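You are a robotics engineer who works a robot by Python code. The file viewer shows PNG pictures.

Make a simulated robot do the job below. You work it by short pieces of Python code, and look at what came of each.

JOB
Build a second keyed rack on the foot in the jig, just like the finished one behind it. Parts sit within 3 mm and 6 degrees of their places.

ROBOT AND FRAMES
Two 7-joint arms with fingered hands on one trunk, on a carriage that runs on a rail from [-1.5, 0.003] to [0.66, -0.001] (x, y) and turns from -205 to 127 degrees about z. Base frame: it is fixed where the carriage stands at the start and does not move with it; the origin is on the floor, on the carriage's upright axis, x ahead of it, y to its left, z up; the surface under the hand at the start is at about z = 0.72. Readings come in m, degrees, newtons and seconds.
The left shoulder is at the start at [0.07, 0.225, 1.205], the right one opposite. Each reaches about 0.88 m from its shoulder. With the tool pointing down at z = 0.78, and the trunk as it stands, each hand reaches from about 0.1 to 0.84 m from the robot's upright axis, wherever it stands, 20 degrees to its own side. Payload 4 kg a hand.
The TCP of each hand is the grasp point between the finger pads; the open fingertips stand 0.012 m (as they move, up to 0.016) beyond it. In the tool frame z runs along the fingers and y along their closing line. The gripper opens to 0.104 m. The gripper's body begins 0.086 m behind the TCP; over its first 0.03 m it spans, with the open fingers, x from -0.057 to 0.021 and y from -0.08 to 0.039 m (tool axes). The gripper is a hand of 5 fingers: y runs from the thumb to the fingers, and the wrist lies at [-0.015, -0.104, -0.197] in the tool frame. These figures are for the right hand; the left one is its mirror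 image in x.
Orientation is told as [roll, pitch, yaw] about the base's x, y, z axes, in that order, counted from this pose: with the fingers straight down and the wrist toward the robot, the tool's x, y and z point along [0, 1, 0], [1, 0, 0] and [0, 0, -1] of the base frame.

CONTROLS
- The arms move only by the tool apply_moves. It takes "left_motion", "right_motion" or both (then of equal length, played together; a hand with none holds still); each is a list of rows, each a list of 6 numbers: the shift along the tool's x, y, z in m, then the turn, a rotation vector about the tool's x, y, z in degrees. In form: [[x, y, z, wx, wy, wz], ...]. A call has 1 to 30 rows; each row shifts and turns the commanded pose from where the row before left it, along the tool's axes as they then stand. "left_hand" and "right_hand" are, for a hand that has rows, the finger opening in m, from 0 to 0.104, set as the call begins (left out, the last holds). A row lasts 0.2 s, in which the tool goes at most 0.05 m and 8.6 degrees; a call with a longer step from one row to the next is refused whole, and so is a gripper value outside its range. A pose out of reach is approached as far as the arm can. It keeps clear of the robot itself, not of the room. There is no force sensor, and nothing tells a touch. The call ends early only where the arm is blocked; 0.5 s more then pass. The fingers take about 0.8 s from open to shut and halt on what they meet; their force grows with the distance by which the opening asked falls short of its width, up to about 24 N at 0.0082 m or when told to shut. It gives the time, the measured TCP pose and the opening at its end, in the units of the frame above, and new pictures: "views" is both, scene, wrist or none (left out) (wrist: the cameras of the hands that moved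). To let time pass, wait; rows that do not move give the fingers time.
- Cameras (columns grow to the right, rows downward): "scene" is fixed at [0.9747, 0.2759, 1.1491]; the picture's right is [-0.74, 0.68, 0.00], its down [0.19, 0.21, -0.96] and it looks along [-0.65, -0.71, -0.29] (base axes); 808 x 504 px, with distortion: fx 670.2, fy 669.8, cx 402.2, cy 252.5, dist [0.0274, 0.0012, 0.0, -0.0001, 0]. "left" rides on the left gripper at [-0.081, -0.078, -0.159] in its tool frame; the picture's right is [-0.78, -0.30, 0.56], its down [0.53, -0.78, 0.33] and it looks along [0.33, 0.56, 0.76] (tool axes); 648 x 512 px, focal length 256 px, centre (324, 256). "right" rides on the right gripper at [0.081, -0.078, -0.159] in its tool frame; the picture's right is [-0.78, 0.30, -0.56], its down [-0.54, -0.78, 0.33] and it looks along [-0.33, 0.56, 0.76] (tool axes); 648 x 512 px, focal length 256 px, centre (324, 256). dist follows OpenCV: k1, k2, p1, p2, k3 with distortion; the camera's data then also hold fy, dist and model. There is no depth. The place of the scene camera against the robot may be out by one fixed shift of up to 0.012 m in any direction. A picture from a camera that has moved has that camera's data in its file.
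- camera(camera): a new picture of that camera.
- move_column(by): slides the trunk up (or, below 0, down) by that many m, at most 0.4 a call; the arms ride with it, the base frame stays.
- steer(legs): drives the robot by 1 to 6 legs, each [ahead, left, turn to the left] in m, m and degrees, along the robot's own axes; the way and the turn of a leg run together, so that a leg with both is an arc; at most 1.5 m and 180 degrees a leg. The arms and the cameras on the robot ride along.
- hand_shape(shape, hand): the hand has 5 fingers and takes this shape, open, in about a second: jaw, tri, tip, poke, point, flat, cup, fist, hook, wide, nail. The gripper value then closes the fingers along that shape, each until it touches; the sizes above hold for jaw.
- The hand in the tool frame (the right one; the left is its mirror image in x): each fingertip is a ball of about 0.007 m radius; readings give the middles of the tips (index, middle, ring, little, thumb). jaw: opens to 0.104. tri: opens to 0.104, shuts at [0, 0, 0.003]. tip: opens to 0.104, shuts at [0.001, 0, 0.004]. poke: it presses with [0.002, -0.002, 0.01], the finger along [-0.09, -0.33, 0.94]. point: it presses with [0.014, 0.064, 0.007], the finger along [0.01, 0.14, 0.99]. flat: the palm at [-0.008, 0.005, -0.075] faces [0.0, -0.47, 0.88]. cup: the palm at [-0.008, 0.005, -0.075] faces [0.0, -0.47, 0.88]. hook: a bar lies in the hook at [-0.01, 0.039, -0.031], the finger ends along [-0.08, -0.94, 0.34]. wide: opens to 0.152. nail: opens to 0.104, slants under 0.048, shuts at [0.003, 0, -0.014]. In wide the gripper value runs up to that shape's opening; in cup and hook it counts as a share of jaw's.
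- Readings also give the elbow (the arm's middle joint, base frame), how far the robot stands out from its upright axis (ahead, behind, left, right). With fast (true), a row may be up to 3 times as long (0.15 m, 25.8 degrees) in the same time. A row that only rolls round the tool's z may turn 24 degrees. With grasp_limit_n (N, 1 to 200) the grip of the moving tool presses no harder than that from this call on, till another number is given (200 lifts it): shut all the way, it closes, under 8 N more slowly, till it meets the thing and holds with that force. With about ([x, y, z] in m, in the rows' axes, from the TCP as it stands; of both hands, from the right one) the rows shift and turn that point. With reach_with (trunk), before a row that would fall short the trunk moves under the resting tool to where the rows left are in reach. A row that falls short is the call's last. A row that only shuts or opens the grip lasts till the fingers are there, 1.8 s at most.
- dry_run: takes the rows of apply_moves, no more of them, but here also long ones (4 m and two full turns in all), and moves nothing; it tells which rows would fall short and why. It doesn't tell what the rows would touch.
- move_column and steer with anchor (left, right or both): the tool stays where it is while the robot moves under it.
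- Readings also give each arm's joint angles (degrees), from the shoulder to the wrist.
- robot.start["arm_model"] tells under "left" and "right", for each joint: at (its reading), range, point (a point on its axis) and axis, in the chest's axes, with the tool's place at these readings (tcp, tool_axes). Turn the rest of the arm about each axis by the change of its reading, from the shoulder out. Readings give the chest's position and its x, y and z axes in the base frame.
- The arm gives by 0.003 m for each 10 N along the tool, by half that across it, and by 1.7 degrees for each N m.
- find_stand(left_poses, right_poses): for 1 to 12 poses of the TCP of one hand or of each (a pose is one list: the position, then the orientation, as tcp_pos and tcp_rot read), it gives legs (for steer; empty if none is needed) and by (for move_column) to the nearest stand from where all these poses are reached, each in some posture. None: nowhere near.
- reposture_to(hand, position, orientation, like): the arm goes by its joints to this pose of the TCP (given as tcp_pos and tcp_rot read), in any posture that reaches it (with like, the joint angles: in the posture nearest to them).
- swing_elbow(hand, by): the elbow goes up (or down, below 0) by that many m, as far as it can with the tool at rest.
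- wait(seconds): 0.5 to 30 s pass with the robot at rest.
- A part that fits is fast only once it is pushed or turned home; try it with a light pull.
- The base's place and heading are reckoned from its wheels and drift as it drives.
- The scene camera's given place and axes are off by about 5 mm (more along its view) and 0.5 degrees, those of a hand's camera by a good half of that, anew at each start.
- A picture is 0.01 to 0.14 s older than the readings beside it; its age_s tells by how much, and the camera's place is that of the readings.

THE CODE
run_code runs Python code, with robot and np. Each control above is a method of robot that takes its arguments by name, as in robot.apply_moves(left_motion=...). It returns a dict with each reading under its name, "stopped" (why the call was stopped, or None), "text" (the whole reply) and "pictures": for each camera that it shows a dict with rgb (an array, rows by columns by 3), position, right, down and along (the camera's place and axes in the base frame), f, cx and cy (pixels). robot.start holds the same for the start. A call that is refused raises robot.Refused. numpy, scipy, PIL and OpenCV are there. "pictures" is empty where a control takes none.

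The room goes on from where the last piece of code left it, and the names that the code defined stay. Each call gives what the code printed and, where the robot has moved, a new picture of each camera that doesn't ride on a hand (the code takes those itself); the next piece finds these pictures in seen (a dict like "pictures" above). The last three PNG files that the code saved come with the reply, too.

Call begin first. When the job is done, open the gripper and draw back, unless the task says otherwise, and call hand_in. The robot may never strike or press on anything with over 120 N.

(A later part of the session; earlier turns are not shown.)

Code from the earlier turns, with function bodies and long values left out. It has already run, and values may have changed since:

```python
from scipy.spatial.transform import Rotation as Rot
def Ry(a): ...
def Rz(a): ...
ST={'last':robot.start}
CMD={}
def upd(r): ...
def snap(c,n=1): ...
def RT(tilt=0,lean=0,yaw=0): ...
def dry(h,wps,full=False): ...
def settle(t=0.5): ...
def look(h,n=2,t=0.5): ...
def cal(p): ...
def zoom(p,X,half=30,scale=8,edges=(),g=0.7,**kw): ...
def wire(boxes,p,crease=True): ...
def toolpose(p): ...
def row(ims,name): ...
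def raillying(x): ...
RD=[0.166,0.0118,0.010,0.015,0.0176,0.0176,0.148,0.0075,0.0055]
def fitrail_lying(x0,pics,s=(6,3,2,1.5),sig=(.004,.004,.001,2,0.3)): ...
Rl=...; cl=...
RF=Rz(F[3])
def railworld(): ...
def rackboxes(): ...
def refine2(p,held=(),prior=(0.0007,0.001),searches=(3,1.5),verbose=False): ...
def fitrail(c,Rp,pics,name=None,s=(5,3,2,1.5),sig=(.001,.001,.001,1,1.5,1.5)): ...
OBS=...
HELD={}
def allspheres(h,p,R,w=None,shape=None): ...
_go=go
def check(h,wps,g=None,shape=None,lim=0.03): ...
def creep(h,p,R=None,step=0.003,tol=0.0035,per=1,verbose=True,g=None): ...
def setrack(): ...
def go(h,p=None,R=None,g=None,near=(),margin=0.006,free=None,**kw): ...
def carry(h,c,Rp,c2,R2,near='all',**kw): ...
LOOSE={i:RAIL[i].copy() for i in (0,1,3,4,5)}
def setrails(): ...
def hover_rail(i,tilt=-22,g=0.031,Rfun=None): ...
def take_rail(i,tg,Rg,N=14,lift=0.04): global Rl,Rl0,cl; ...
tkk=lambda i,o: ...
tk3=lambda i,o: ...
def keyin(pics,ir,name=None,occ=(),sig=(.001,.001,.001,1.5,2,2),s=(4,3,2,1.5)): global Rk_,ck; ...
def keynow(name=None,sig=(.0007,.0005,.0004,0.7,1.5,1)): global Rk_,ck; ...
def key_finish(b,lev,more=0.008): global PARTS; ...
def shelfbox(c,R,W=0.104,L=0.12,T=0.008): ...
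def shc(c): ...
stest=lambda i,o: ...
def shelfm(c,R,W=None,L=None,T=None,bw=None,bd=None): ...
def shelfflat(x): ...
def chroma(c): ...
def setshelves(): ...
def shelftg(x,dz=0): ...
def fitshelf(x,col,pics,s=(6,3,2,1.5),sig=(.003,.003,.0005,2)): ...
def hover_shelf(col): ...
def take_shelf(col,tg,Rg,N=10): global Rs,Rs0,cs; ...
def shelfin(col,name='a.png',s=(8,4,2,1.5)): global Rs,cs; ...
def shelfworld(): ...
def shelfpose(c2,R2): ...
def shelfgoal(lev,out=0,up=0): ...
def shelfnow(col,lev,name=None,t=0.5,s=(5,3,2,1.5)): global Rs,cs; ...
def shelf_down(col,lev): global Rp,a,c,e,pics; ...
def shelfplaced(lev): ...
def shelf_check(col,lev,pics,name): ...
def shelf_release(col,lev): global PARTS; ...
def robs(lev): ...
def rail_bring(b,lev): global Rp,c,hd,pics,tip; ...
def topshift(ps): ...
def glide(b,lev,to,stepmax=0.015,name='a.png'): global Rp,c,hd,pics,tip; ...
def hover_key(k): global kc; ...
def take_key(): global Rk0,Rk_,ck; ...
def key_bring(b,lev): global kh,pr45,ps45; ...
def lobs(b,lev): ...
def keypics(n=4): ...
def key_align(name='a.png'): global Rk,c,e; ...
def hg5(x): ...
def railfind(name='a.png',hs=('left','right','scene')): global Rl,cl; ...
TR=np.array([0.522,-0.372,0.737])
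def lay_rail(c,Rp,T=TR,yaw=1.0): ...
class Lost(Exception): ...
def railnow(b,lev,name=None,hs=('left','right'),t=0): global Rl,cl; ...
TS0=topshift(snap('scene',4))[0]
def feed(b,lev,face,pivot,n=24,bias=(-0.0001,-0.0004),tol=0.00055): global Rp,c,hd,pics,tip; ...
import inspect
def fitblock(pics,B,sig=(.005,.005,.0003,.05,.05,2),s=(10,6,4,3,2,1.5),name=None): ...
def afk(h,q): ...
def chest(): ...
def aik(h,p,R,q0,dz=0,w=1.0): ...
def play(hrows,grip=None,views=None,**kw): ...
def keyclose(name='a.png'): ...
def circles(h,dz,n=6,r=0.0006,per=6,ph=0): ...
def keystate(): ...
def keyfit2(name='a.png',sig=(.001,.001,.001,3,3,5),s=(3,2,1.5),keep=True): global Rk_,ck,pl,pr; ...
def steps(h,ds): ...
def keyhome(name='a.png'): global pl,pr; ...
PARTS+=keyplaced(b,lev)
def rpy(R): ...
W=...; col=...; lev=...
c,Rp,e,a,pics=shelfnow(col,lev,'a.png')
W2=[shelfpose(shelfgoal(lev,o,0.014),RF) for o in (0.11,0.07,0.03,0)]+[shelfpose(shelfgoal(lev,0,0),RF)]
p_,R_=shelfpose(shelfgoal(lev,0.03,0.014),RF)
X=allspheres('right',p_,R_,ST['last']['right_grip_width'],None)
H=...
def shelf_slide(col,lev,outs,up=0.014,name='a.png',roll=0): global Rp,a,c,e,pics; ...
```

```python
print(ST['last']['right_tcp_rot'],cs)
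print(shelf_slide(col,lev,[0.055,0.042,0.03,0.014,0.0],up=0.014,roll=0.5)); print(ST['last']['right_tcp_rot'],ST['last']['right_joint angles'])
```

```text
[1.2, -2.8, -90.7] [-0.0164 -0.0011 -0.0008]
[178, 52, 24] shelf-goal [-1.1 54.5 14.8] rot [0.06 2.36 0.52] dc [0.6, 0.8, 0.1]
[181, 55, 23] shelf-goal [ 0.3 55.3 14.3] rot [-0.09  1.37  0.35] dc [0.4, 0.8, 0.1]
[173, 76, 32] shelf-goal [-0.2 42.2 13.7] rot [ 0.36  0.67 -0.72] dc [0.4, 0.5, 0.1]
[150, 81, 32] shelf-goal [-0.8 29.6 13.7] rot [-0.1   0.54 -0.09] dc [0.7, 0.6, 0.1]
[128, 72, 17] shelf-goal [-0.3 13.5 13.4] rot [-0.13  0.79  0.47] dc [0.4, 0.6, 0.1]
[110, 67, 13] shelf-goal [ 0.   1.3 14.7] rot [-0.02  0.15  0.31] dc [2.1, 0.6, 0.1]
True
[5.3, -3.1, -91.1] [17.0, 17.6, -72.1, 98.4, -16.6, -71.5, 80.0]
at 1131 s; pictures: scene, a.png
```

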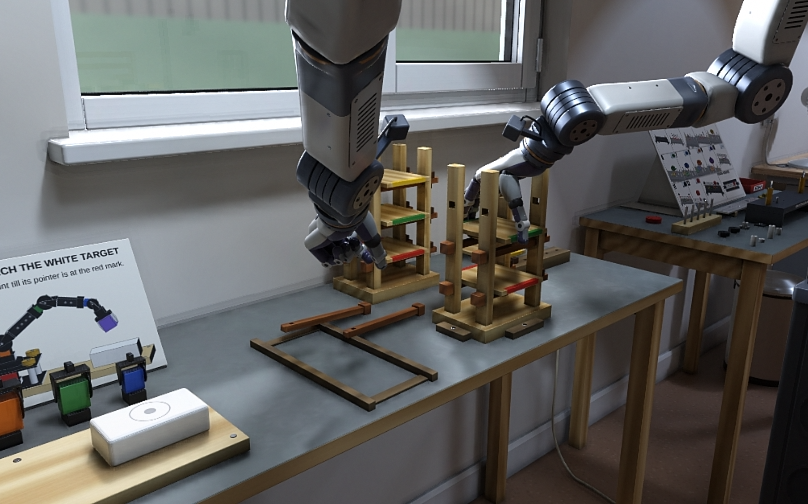

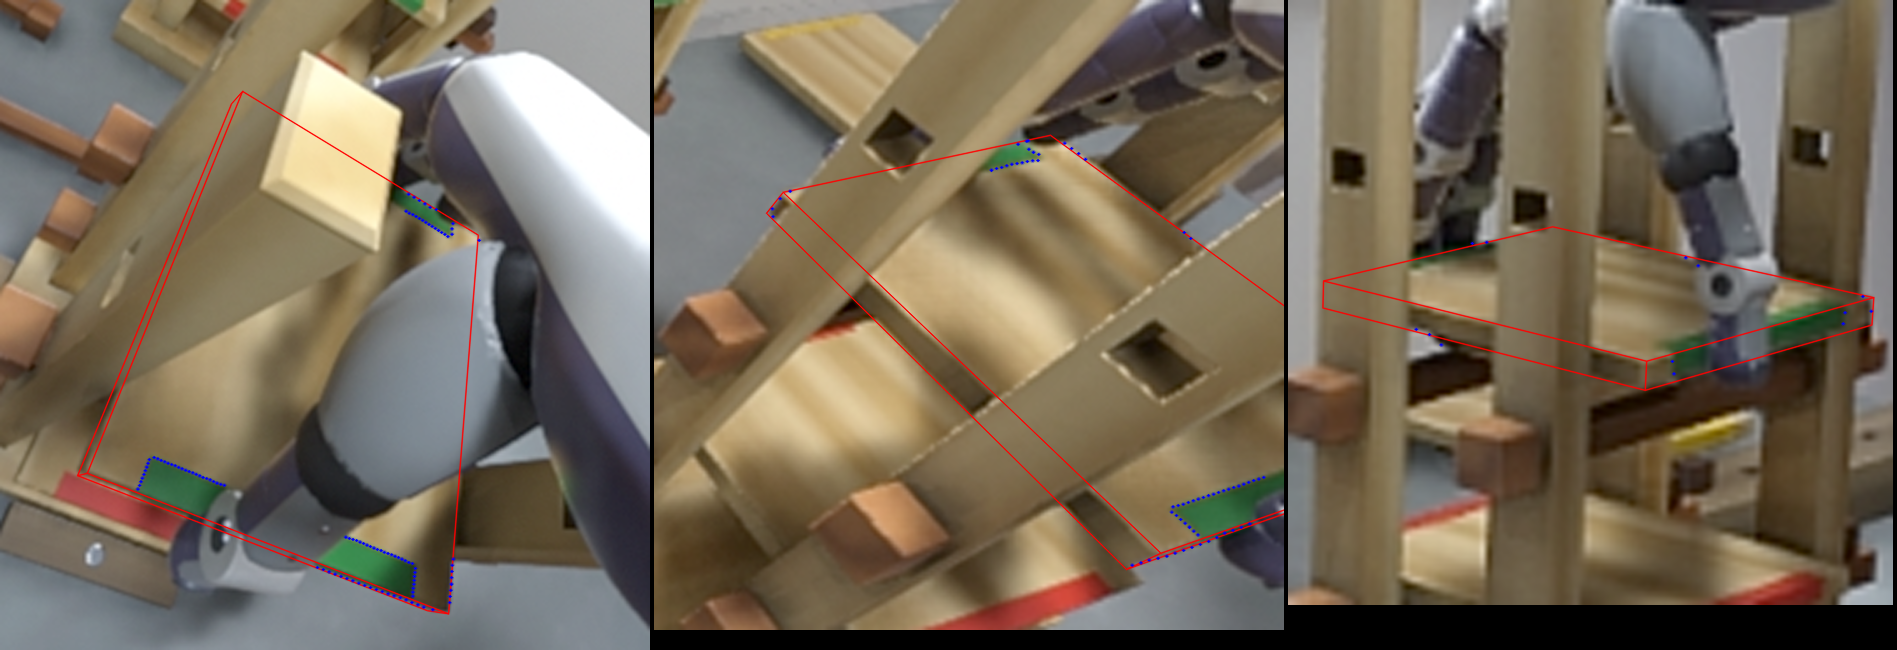

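```python
H=HELD['right']; HELD['right']=None; check('right',[shelfpose(shelfgoal(lev,0,0),RF)]); HELD['right']=H
print(shelf_down(col,lev)); print(topshift(pics[2]))
```

```text
[ 0.177 -0.401  0.864] {'rack': (np.float64(6.3), 1.0, 34), 'rail': (np.float64(14.4), 1.0, 20)}
[102, 65, 12] shelf-goal [ 0.5 -0.8 10.8] rot [ 0.39 -0.28 -0.09] dc [1.0, 0.6, 0.1]
[95, 67, 10] shelf-goal [0.4 0.1 9.4] rot [-0.16 -0.13 -0.27] dc [0.6, 0.6, 0.2]
creep ok cmd [ 0.1772 -0.402   0.8676] meas [ 0.1768 -0.4005  0.8661] [5.3, -3.2, -91.6] lag mm [ 0.8 -1.5]
[91, 61, 5] shelf-goal [0.5 1.  4.5] rot [-0.1   1.25 -0.48] dc [0.6, 0.7, 0.1]
creep ok cmd [ 0.1772 -0.402   0.8616] meas [ 0.1755 -0.4023  0.8631] [5.5, -3.3, -91.6] lag mm [ 0.6 -0.   0.1  1.5]
[89, 57, 6] shelf-goal [ 0.1  0.1 -0.5] rot [ 0.2   0.04 -0.42] dc [0.6, 0.6, 0.2]
True
(-0.52, 70)
at 1135 s; pictures: scene, a.png
```

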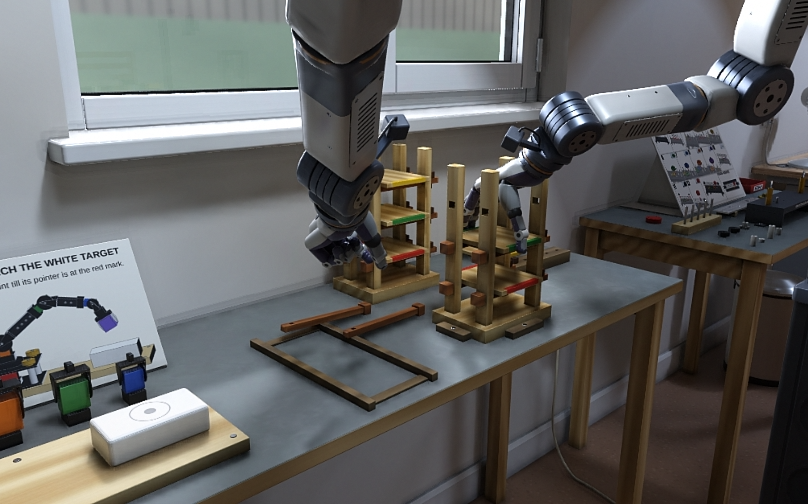

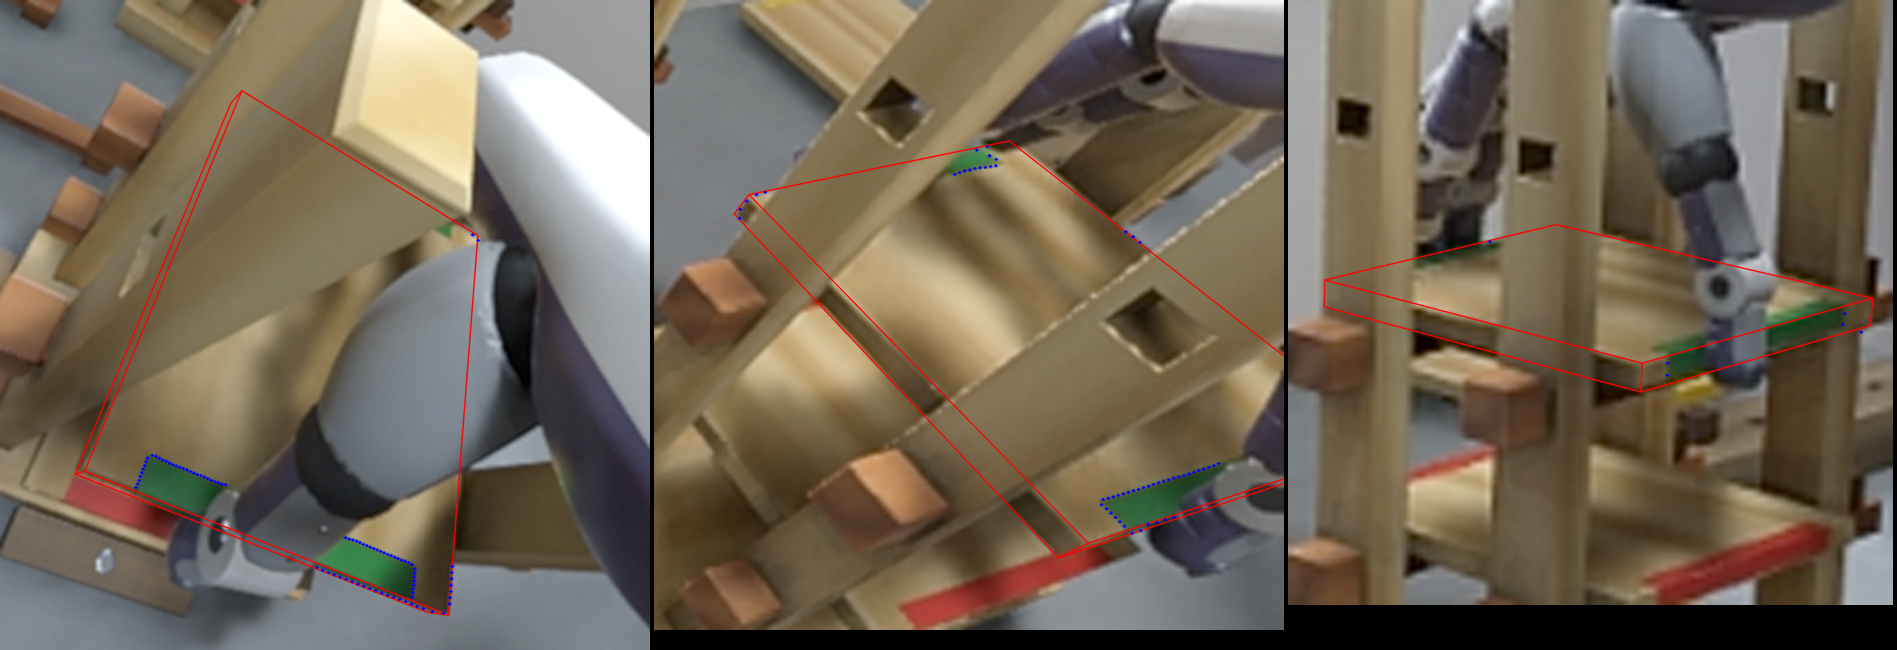

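```python
_go('right',CMD['right'][0]+[0,0,0.0008],g=0.134,hold=5,quiet=True); HELD['right']=None
p0=CMD['right'][0].copy(); Wr=[(p0+[0.001,0,0.014],RT(3,-2,-0.6)),(p0+[0.001,0,0.032],RT(0,0,-0.4)),(p0+[0.001,0,0.032]+RF[:,1]*0.148,RT(0,0,-0.4))]
check('right',Wr); dry('right',Wr)
go('right',*Wr[0],step=0.006,quiet=True,free=False,margin=0.004); go('right',*Wr[1],step=0.008,quiet=True,free=False)
PARTS+=shelfplaced(lev); setrack()
go('right',*Wr[2],step=0.015,quiet=True)
settle(); pics=[refine2(snap(h,2)) for h in ('right','left','scene')]; shelf_check(col,lev,pics,'a.png'); print(topshift(pics[2]))
```

```text
[ 0.178 -0.402  0.876] {'rack': (np.float64(7.1), 0.0, 34), 'rail': (np.float64(24.7), 0.0, 20)}
[ 0.178 -0.402  0.894] {'rack': (np.float64(11.3), 0.0, 34)}
[ 0.179 -0.254  0.894] {'rack': (np.float64(14.1), 0.0, 24)}
every row is in reach
g [100, 77, 15] off mm [ 0.1  0.5 -0.4] deg [-0.11  0.05 -0.75]
(-0.41, 79)
at 1142 s; pictures: scene, a.png
```

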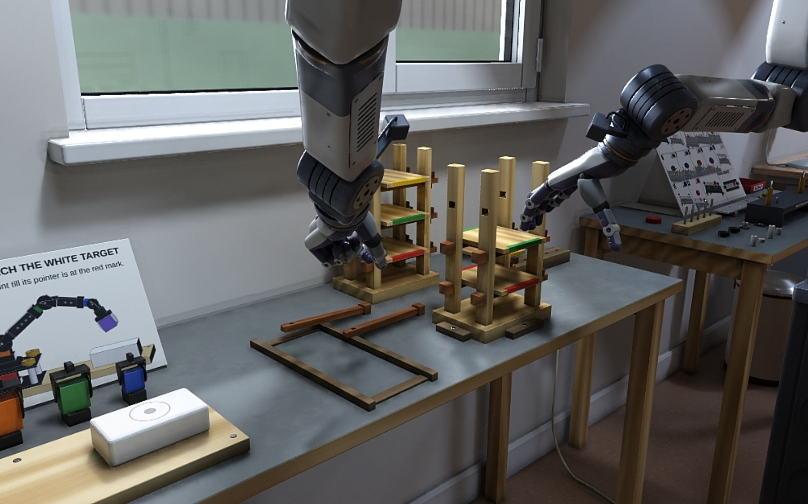

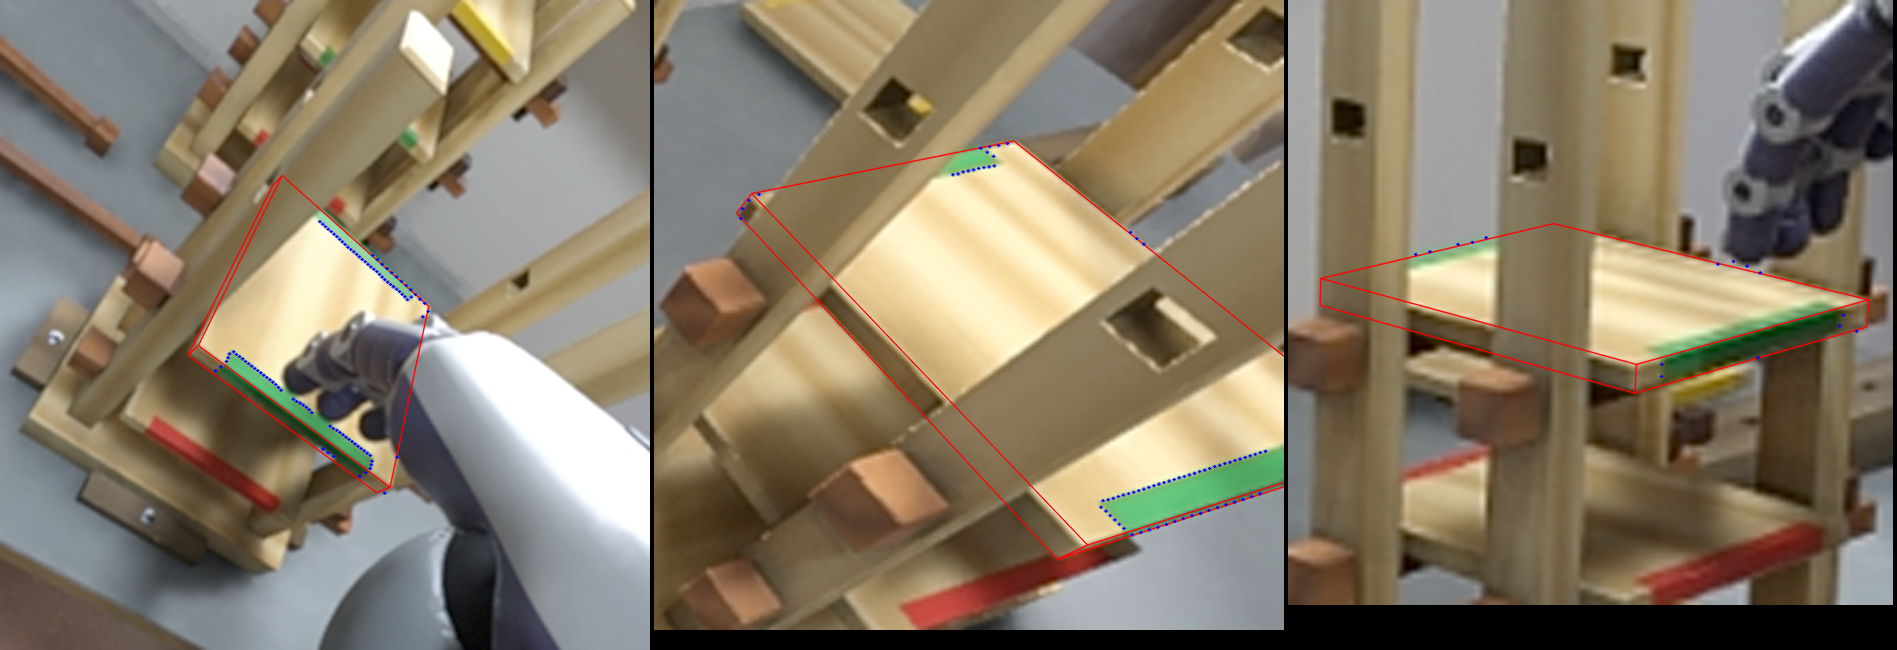

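```python
go('right',(0.17,-0.225,0.90),quiet=True); go('right',(0.0,-0.24,0.91),quiet=True)
r=upd(robot.hand_shape(shape='tip',hand='right')); go('right',(0.0,-0.29,0.93),RT(25,0,-15),g=0.012,quiet=True)
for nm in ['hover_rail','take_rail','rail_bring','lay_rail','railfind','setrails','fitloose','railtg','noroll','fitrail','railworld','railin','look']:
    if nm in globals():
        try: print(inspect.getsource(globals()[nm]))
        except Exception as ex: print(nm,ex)
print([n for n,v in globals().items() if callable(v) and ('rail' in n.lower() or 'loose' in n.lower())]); print(LOOSE,RD,TR,OBS['tray'])
```

```text
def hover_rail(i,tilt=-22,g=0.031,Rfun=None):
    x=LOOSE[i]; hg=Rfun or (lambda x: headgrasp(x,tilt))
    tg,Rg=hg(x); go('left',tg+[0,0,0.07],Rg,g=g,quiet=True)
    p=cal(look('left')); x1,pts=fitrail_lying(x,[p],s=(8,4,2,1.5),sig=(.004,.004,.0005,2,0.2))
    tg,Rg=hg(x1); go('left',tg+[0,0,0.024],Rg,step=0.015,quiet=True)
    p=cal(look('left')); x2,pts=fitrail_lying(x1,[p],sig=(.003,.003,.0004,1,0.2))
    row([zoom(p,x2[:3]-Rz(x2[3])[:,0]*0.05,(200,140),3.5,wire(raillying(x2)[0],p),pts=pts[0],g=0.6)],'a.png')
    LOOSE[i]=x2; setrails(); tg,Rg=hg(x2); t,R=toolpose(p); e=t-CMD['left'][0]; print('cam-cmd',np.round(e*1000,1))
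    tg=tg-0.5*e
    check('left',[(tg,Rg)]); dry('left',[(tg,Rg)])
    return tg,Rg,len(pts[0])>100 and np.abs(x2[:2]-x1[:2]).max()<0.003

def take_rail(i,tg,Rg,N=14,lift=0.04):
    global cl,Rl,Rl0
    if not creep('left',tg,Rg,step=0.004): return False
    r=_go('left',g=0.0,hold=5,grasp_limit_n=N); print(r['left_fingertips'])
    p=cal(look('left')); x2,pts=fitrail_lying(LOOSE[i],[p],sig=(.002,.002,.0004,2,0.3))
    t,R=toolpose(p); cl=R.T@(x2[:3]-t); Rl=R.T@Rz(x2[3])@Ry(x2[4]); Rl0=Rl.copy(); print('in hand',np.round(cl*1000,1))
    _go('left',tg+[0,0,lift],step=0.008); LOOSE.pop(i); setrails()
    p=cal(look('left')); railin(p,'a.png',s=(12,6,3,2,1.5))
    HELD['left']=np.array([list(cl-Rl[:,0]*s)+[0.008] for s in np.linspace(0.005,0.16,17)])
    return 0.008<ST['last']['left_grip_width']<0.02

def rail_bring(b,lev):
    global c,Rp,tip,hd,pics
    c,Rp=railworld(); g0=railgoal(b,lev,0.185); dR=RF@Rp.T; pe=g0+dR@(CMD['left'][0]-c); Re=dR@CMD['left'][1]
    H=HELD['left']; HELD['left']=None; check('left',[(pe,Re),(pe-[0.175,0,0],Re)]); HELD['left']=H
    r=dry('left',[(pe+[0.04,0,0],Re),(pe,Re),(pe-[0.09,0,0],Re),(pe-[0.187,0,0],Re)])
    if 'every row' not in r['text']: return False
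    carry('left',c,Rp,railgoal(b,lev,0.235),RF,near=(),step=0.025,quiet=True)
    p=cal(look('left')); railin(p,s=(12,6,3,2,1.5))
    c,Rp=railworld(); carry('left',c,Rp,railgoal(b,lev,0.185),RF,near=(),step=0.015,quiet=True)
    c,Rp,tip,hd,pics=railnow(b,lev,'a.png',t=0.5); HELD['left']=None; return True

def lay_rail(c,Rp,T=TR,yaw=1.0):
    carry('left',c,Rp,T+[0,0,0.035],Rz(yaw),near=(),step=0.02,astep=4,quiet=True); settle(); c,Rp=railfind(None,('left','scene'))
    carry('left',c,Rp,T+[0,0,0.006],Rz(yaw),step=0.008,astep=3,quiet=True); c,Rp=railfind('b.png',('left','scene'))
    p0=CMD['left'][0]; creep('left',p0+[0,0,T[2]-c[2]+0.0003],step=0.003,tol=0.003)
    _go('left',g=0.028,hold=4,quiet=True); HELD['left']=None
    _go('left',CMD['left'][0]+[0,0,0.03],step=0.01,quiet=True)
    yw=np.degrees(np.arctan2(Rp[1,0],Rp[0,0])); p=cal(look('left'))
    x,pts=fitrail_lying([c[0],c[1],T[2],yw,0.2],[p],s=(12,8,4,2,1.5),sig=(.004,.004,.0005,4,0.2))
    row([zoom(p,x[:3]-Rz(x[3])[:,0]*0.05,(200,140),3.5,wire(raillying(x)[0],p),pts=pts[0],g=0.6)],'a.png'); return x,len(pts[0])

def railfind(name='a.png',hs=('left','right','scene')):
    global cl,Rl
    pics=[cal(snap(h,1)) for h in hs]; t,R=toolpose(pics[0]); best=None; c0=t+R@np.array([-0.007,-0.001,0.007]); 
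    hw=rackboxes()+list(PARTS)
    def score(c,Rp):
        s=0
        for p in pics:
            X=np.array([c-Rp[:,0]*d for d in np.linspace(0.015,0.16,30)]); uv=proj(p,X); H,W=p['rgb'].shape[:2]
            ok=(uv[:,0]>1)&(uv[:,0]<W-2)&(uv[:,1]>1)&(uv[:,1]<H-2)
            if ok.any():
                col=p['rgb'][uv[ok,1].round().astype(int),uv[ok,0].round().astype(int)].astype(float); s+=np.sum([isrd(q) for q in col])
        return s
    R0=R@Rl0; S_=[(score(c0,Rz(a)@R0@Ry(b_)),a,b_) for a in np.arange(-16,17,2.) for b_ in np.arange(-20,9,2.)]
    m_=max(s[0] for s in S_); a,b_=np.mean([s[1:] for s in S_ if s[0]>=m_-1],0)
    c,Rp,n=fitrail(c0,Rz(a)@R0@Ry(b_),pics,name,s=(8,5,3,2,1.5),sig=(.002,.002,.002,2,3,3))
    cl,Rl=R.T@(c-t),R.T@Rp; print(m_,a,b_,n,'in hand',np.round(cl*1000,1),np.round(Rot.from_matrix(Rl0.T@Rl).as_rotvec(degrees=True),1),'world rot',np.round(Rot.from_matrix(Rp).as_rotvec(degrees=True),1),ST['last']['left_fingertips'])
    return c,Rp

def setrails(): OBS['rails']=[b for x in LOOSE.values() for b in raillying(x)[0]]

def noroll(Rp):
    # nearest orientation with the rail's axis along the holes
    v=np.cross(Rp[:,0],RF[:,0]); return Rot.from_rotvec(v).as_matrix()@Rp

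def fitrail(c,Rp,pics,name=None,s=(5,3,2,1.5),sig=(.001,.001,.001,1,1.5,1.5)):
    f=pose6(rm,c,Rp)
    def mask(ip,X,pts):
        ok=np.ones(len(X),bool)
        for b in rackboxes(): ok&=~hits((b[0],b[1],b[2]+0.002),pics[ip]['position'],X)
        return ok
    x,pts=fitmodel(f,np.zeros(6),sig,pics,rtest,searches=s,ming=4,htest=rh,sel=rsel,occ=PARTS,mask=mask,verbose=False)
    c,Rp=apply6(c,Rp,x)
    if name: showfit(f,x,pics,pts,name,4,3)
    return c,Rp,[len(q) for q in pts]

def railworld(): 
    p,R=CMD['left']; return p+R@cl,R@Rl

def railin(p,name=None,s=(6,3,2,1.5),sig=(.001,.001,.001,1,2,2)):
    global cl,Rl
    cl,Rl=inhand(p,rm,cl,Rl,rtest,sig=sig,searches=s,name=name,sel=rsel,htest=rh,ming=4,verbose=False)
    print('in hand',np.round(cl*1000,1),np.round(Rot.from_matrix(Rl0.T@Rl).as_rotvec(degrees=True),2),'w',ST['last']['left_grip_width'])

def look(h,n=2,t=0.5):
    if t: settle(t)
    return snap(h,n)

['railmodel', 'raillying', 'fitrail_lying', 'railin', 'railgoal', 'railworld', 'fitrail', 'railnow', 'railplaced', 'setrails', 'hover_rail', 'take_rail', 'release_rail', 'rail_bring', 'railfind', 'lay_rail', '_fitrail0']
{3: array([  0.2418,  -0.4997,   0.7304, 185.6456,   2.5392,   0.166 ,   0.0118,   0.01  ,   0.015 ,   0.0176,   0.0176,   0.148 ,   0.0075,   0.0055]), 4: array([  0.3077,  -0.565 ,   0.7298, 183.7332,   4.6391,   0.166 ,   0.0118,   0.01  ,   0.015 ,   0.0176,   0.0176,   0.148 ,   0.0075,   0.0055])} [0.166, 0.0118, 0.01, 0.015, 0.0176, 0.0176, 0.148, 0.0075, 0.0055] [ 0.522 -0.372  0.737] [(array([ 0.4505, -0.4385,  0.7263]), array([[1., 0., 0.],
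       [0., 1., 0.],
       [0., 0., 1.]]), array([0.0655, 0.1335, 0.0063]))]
at 1147 s; pictures: scene
```

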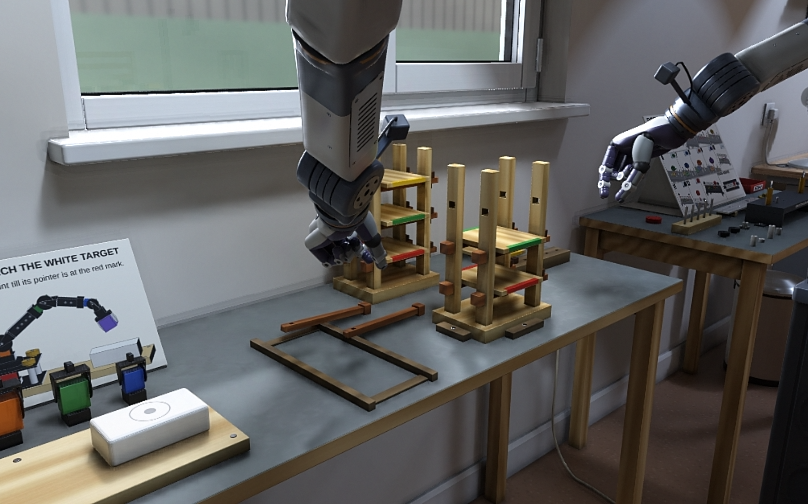

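```python
def midgrasp(x,tilt=-22,s=0.066,up=0.0012):
    Rp=Rz(x[3])@Ry(x[4]); yw=(x[3]+90)%180-90; Rg=RT(tilt,0,yw); m=np.array(x[:3])-Rp[:,0]*s+[0,0,up]
    return m-Rg@np.array([-0.0008,0,0.0037]),Rg
for i in (3,4):
    tg,Rg=midgrasp(LOOSE[i]); print(i,tg); check('left',[(tg+[0,0,0.07],Rg),(tg,Rg)],g=0.026)
tg,Rg=midgrasp(LOOSE[3]); q=np.array(ST['last']['left_joint angles'])
M=np.array([0.456,-0.374,0.78])
for dz in (0,-0.1):
    q1=q
    for a_ in (0,-45,-90,-135,-160,-185):
        q1,m,er,el=aik('left',M,Rz(a_)@Rg,q1,dz); print(dz,a_,np.round(q1),round(m,1),round(er,2),np.round(el,2))
r=dry('left',[(tg+[0,0,0.05],Rg),(M,Rg),(M,Rz(-90)@Rg),(M,Rz(-140)@Rg),(M,Rz(-185)@Rg),(M-[0,0,0.04],Rz(-185)@Rg)])
```

```text
3 [ 0.3095 -0.493   0.7377]
[ 0.31  -0.493  0.808] {}
[ 0.31  -0.493  0.738] {'table': (np.float64(7.3), 1.0, 0), 'rails': (np.float64(6.6), 1.0, 20), 'tray': (np.float64(25.2), 1.0, 15)}
4 [ 0.3754 -0.5606  0.7395]
[ 0.375 -0.561  0.809] {}
[ 0.375 -0.561  0.739] {'table': (np.float64(9.1), 1.0, 0), 'rails': (np.float64(6.6), 1.0, 20), 'tray': (np.float64(5.2), 1.0, 20)}
0 0 [ -5.  51. -47.  84. -20.  -9. 101.] 60.2 0.0 [ 0.64 -0.07  1.19]
0 -45 [ 21.  53. -73.  66. -38.  29. 100.] 64.5 0.0 [ 0.64 -0.16  1.21]
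0 -90 [ 38.  40. -86.  46. -52.  62.  81.] 44.1 0.0 [ 0.59 -0.24  1.2 ]
0 -135 [  47.   26. -101.   36.  -65.   78.   59.] 33.7 0.0 [ 0.51 -0.3   1.2 ]
0 -160 [  49.   23. -106.   41.  -78.   81.   50.] 34.3 0.0 [ 0.5  -0.31  1.2 ]
0 -185 [  49.   22. -109.   50.  -93.   82.   45.] 32.7 0.0 [ 0.49 -0.31  1.2 ]
-0.1 0 [ -2.  67. -53. 105. -13. -19. 106.] 38.6 0.0 [ 0.69 -0.08  1.17]
-0.1 -45 [ 35.  68. -86.  89. -41.  22. 114.] 54.7 0.0 [ 0.69 -0.16  1.2 ]
-0.1 -90 [ 43.  55. -85.  73. -58.  60.  97.] 55.0 0.0 [ 0.65 -0.22  1.16]
-0.1 -135 [  58.   42. -104.   67.  -66.   78.   74.] 37.4 0.0 [ 0.59 -0.3   1.17]
-0.1 -160 [  61.   36. -110.   70.  -75.   83.   64.] 32.2 0.0 [ 0.57 -0.32  1.17]
-0.1 -185 [  63.   33. -115.   76.  -88.   86.   56.] 28.7 0.0 [ 0.55 -0.33  1.18]
every row is in reach
at 1147 s; pictures: scene
```

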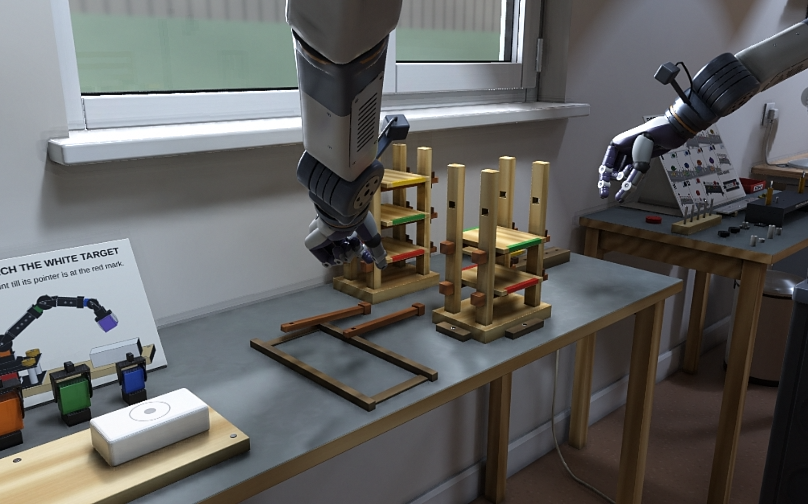

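```python
go('left',(0.36,-0.47,0.86),RT(-22,0,5),quiet=True)
tg,Rg,good=hover_rail(3,g=0.026,Rfun=midgrasp); print(good,LOOSE[3][:5],tg)
```

```text
fit [  0.2421  -0.5005   0.7302 185.7076   2.5174   0.166    0.0118   0.01     0.015    0.0176   0.0176   0.148    0.0075   0.0055] 
  sd [0.0002 0.0002 0.0005 0.1384 0.199  0.     0.     0.     0.     0.     0.     0.     0.     0.    ] n [75] med 0.14
fit [  0.2424  -0.5011   0.7302 185.5762   2.5448   0.166    0.0118   0.01     0.015    0.0176   0.0176   0.148    0.0075   0.0055] 
  sd [0.0002 0.0002 0.0003 0.126  0.1873 0.     0.     0.     0.     0.     0.     0.     0.     0.    ] n [89] med 0.11
cam-cmd [-0.2 -0.8 -0.6]
[ 0.31  -0.494  0.738] {'table': (np.float64(7.4), 1.0, 0), 'rails': (np.float64(5.9), 1.0, 0), 'tray': (np.float64(25.0), 1.0, 15)}
every row is in reach
False [  0.2424  -0.5011   0.7302 185.5762   2.5448] [ 0.3103 -0.4941  0.7378]
at 1152 s; pictures: scene, a.png
```

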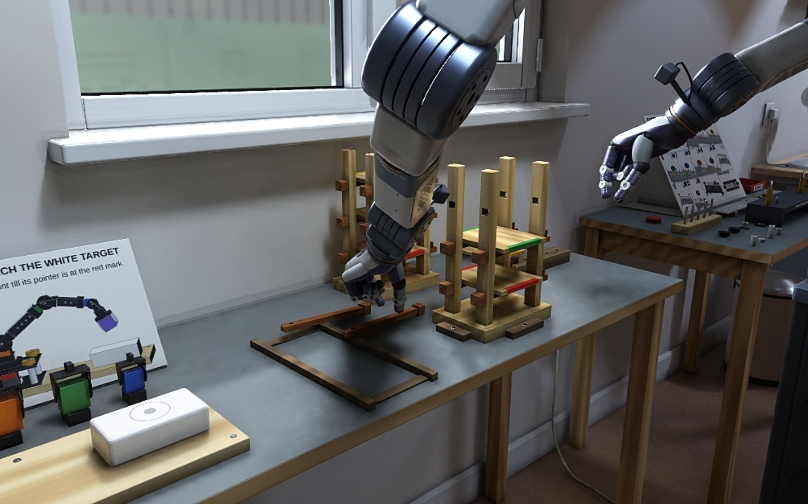

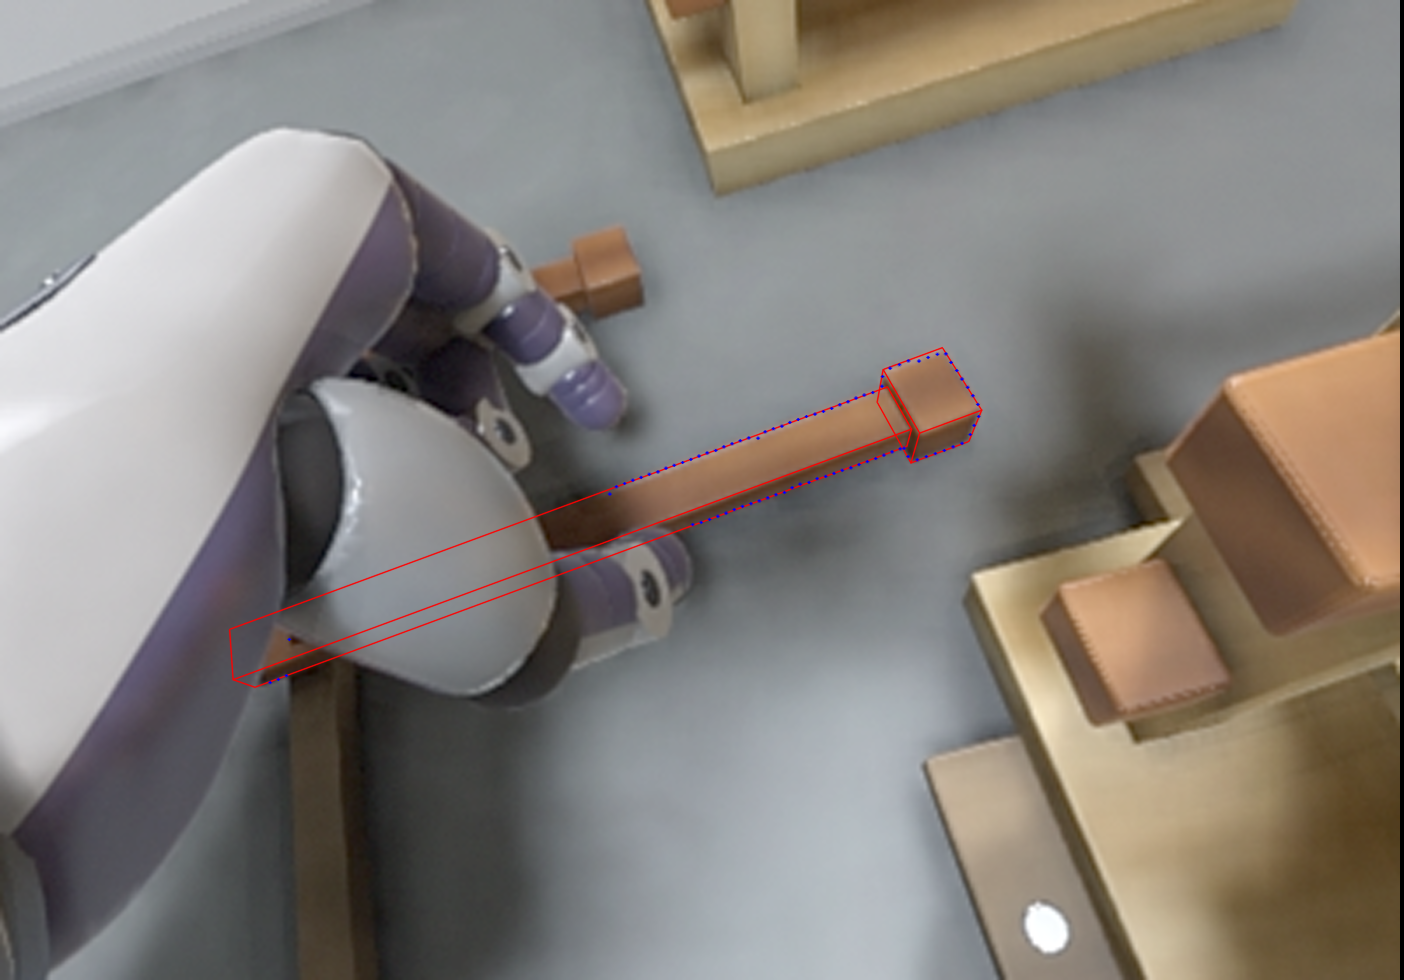

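```python
ok=take_rail(3,tg-[0,0,0.0015],Rg,N=8); print(ok,ST['last']['left_fingertips'])
HELD['left']=np.array([list(cl-Rl[:,0]*s)+[0.009] for s in np.linspace(-0.01,0.16,18)])
```

```text
creep ok cmd [ 0.3103 -0.4941  0.7363] meas [ 0.3079 -0.4955  0.7374] [-21.8, -0.2, -84.5] lag mm [-0.1 -0.6  0.7  1.3 -0.5  0.9  1.2]
left at [ 0.3083 -0.4953  0.7372] [-21.8, -0.2, -84.5] err mm [-2.  -1.2  0.9] deg [-0.2 -0.2 -0.1] w 0.0068
[[-0.0012, 0.009, 0.0041], [0.0089, -0.0033, -0.0575], [0.0251, -0.0052, -0.0658], [0.0376, -0.0063, -0.0701], [0.0005, -0.0136, 0.0023]]
fit [  0.2422  -0.4971   0.7303 182.7765   2.644    0.166    0.0118   0.01     0.015    0.0176   0.0176   0.148    0.0075   0.0055] 
  sd [0.0002 0.0002 0.0004 0.2027 0.294  0.     0.     0.     0.     0.     0.     0.     0.     0.    ] n [96] med 0.25
in hand [-59.5  -4.4  30.7]
left at [ 0.3092 -0.4941  0.7764] [-21.8, -0.3, -84.4] err mm [-1.1  0.   0.1] deg [-0.3 -0.2  0. ] w 0.0068
in hand [-59.3  -4.4  32. ] [ 1.64 -0.15  0.2 ] w 0.0068
False [[-0.0012, 0.009, 0.0041], [0.0094, -0.0025, -0.058], [0.0247, -0.0056, -0.0653], [0.0362, -0.0058, -0.0697], [0.0005, -0.0136, 0.0023]]
at 1161 s; pictures: scene, a.png
```

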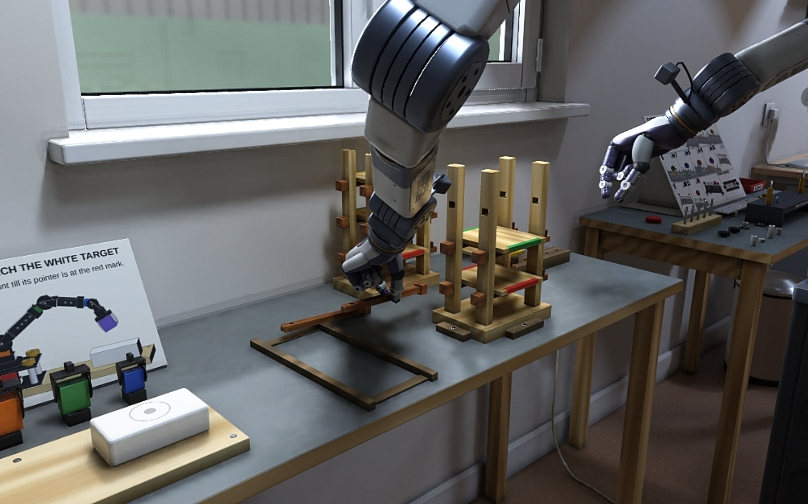

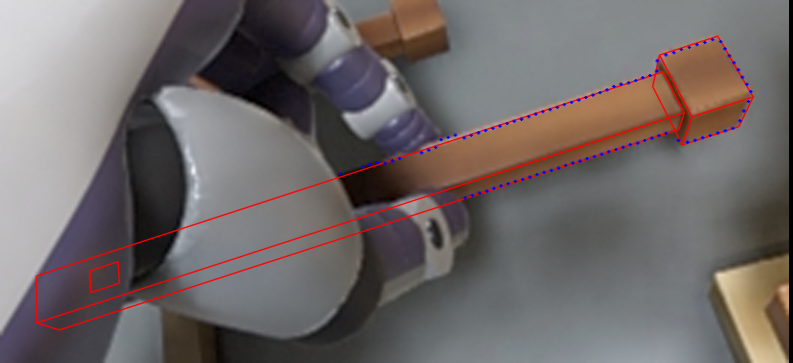

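```python
def turnposes(M,a_end):
    c,Rp=railworld(); p,R=CMD['left']; m=c-0.066*Rp[:,0]; yw=np.degrees(np.arctan2(Rp[1,0],Rp[0,0]))%360; W=[]
    for f in (0,0.25,0.5,0.75,1):
        R2=Rz(yw+(a_end-yw)*f); dR=R2@Rp.T; W.append((M+dR@(p-m),dR@R))
    return W
Mt=TR-[0.066,0.001,0]+[0,0,0.04]
W=turnposes(Mt,1.0); check('left',W); r=dry('left',W)
if 'every row' in r['text']:
    for p_,R_ in W:
        rr=go('left',p_,R_,step=0.025,astep=6,quiet=True)
        if rr['stopped']: break
    settle(); pics=[cal(snap(h,2)) for h in ('left','scene')]; t,R=toolpose(pics[0])
    c,Rp,n=fitrail(t+R@cl,R@Rl,pics,'a.png',s=(8,5,3,2,1.5),sig=(.002,.002,.002,2,3,3)); print(n,c,np.round(Rot.from_matrix(Rp).as_rotvec(degrees=True),1),R.T@(c-t),ST['last']['left_joint angles'])
```

```text
[ 0.457 -0.374  0.782] {'rack': (np.float64(27.0), 0.16, 46), 'rail': (np.float64(26.9), 0.23, 46)}
[ 0.456 -0.375  0.782] {}
[ 0.455 -0.374  0.782] {}
[ 0.454 -0.373  0.782] {}
[ 0.455 -0.372  0.782] {}
every row is in reach
[92, 60] [ 0.5203 -0.3721  0.7768] [-0.7  0.7  1.6] [-0.0597 -0.0037  0.0315] [55.3, 19.3, -124.9, 51.4, -79.8, 75.1, 49.1]
at 1172 s; pictures: scene, a.png
```

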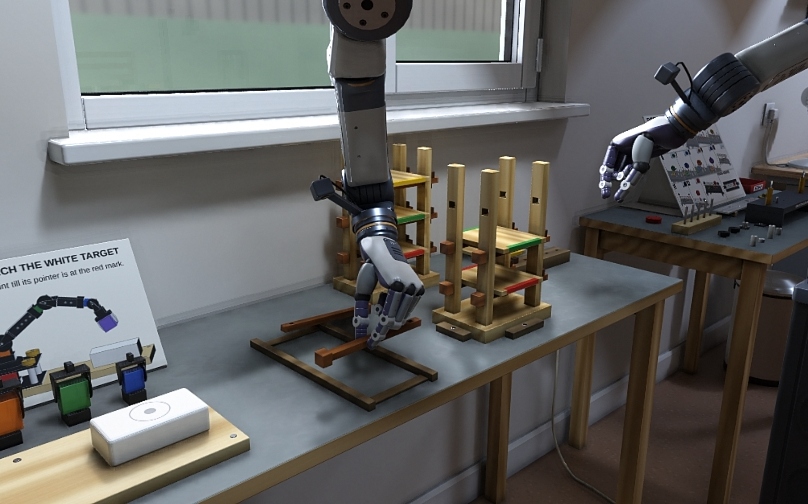

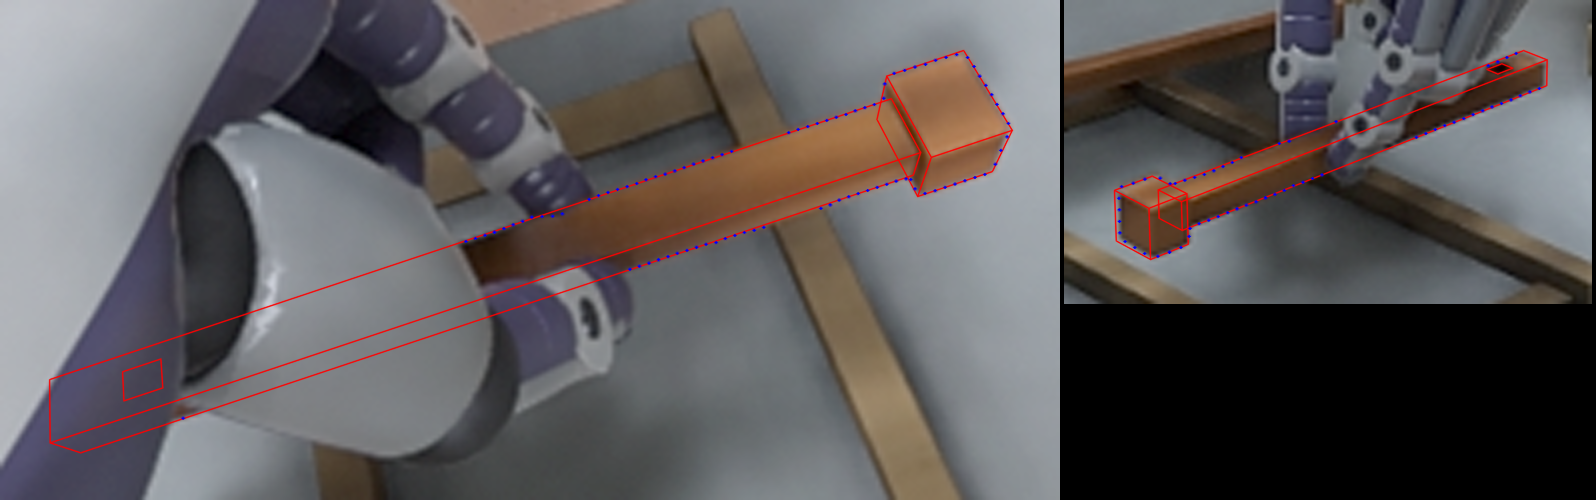

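```python
def lay_turned(i):
    global cl,Rl
    def fit():
        settle(); pics=[cal(snap(h,2)) for h in ('left','scene')]; t,R=toolpose(pics[0])
        c,Rp,n=fitrail(t+R@cl,R@Rl,pics,None,s=(6,4,3,2,1.5),sig=(.002,.002,.002,2,3,3)); print(n,c,np.round(Rot.from_matrix(Rp).as_rotvec(degrees=True),1)); return c,Rp
    c,Rp=fit(); carry('left',c,Rp,TR+[0,0,0.006],Rz(1),step=0.008,astep=3,quiet=True); c,Rp=fit()
    m=c-0.066*Rp[:,0]; creep('left',CMD['left'][0]+[0,0,TR[2]-m[2]+0.0002],step=0.003,tol=0.003)
    _go('left',g=0.026,hold=4,quiet=True); HELD['left']=None
    _go('left',CMD['left'][0]+[0,0,0.03],step=0.01,quiet=True)
    yw=np.degrees(np.arctan2(Rp[1,0],Rp[0,0])); p=cal(look('left'))
    x,pts=fitrail_lying([c[0],c[1],TR[2],yw,0.2],[p],s=(12,8,4,2,1.5),sig=(.004,.004,.0005,4,0.2))
    row([zoom(p,x[:3]-Rz(x[3])[:,0]*0.05,(200,140),3.5,wire(raillying(x)[0],p),pts=pts[0],g=0.6)],'b.png')
    LOOSE[i]=x; setrails()
    p0,R0=CMD['left']; p0=p0+[0,0,0.03]; go('left',p0,quiet=True)
    for a_ in (60,120,180): go('left',p0,Rz(a_)@R0,quiet=True)
    return x
print(lay_turned(3)); print(ST['last']['left_joint angles'],ST['last']['left_tcp_rot'])
```

```text
[92, 61] [ 0.5204 -0.372   0.7768] [-0.7  0.7  1.6]
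[91, 48] [ 0.5231 -0.3716  0.7433] [-0.6 -0.   1.2]
creep ok cmd [ 0.4562 -0.3709  0.7413] meas [ 0.4559 -0.3708  0.7414] [-24.9, 1.1, 93.0] lag mm [-0.7 -0.3  0.1]
fit [ 0.5227 -0.3715  0.7373  0.716   0.2798  0.166   0.0118  0.01    0.015   0.0176  0.0176  0.148   0.0075  0.0055] 
  sd [0.0002 0.0002 0.0004 0.1094 0.1924 0.     0.     0.     0.     0.     0.     0.     0.     0.    ] n [84] med 0.18
[ 0.5227 -0.3715  0.7373  0.716   0.2798  0.166   0.0118  0.01    0.015   0.0176  0.0176  0.148   0.0075  0.0055]
[-4.5, 54.7, -48.5, 86.6, -8.3, -5.4, 93.0] [-24.8, 0.9, -86.9]
at 1186 s; pictures: scene, b.png
```

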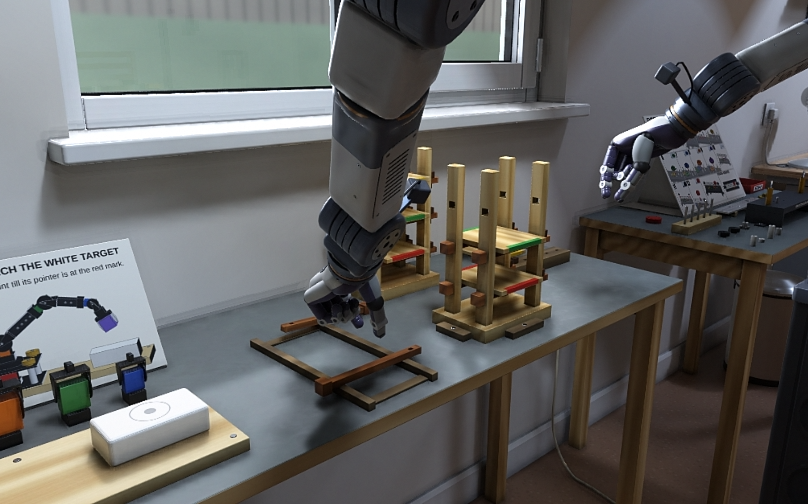

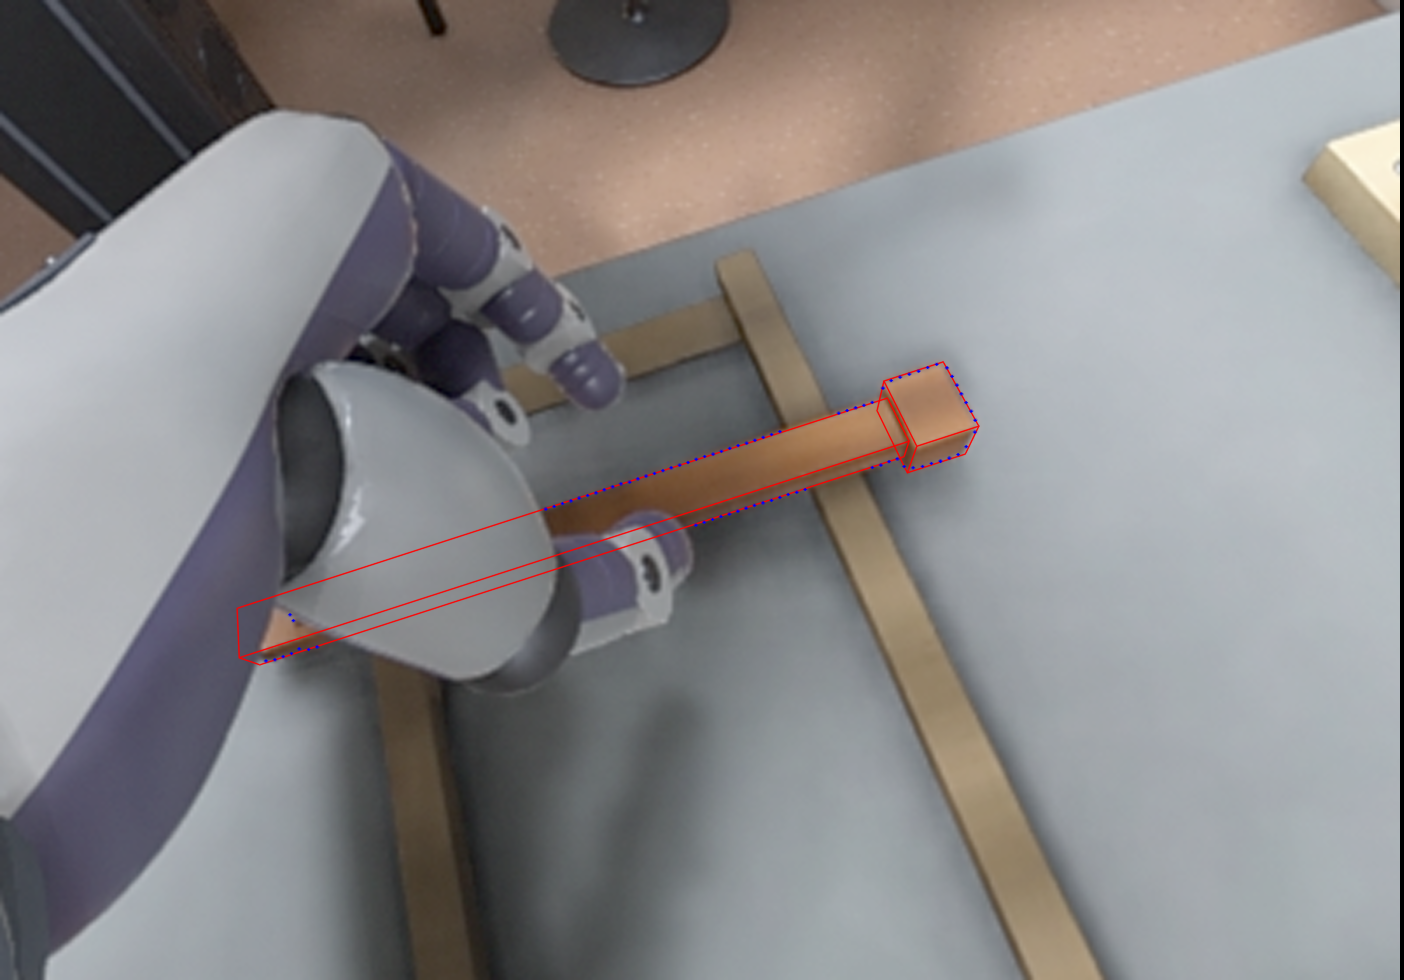

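```python
b,lev=-1,2
check('right',[robs(lev)]); r=dry('right',[robs(lev)])
if 'every row' in r['text']: go('right',*robs(lev),quiet=True)
tg,Rg,good=hover_rail(3,g=0.028); print(good)
```

```text
[ 0.1   -0.295  0.946] {'rack': (np.float64(23.6), 1.0, 2)}
every row is in reach
fit [ 0.5212 -0.3706  0.737   0.6667  0.1856  0.166   0.0118  0.01    0.015   0.0176  0.0176  0.148   0.0075  0.0055] 
  sd [0.0003 0.0002 0.0004 0.0833 0.1818 0.     0.     0.     0.     0.     0.     0.     0.     0.    ] n [150] med 0.12
fit [ 0.5224 -0.3704  0.7369  0.7397  0.2393  0.166   0.0118  0.01    0.015   0.0176  0.0176  0.148   0.0075  0.0055] 
  sd [0.0002 0.0002 0.0003 0.0775 0.1505 0.     0.     0.     0.     0.     0.     0.     0.     0.    ] n [183] med 0.18
cam-cmd [0.4 0.2 0.1]
[ 0.532 -0.37   0.74 ] {'table': (np.float64(9.7), 1.0, 0), 'rails': (np.float64(4.9), 0.67, 20), 'tray': (np.float64(6.5), 1.0, 0)}
every row is in reach
True
at 1191 s; pictures: scene, a.png
```

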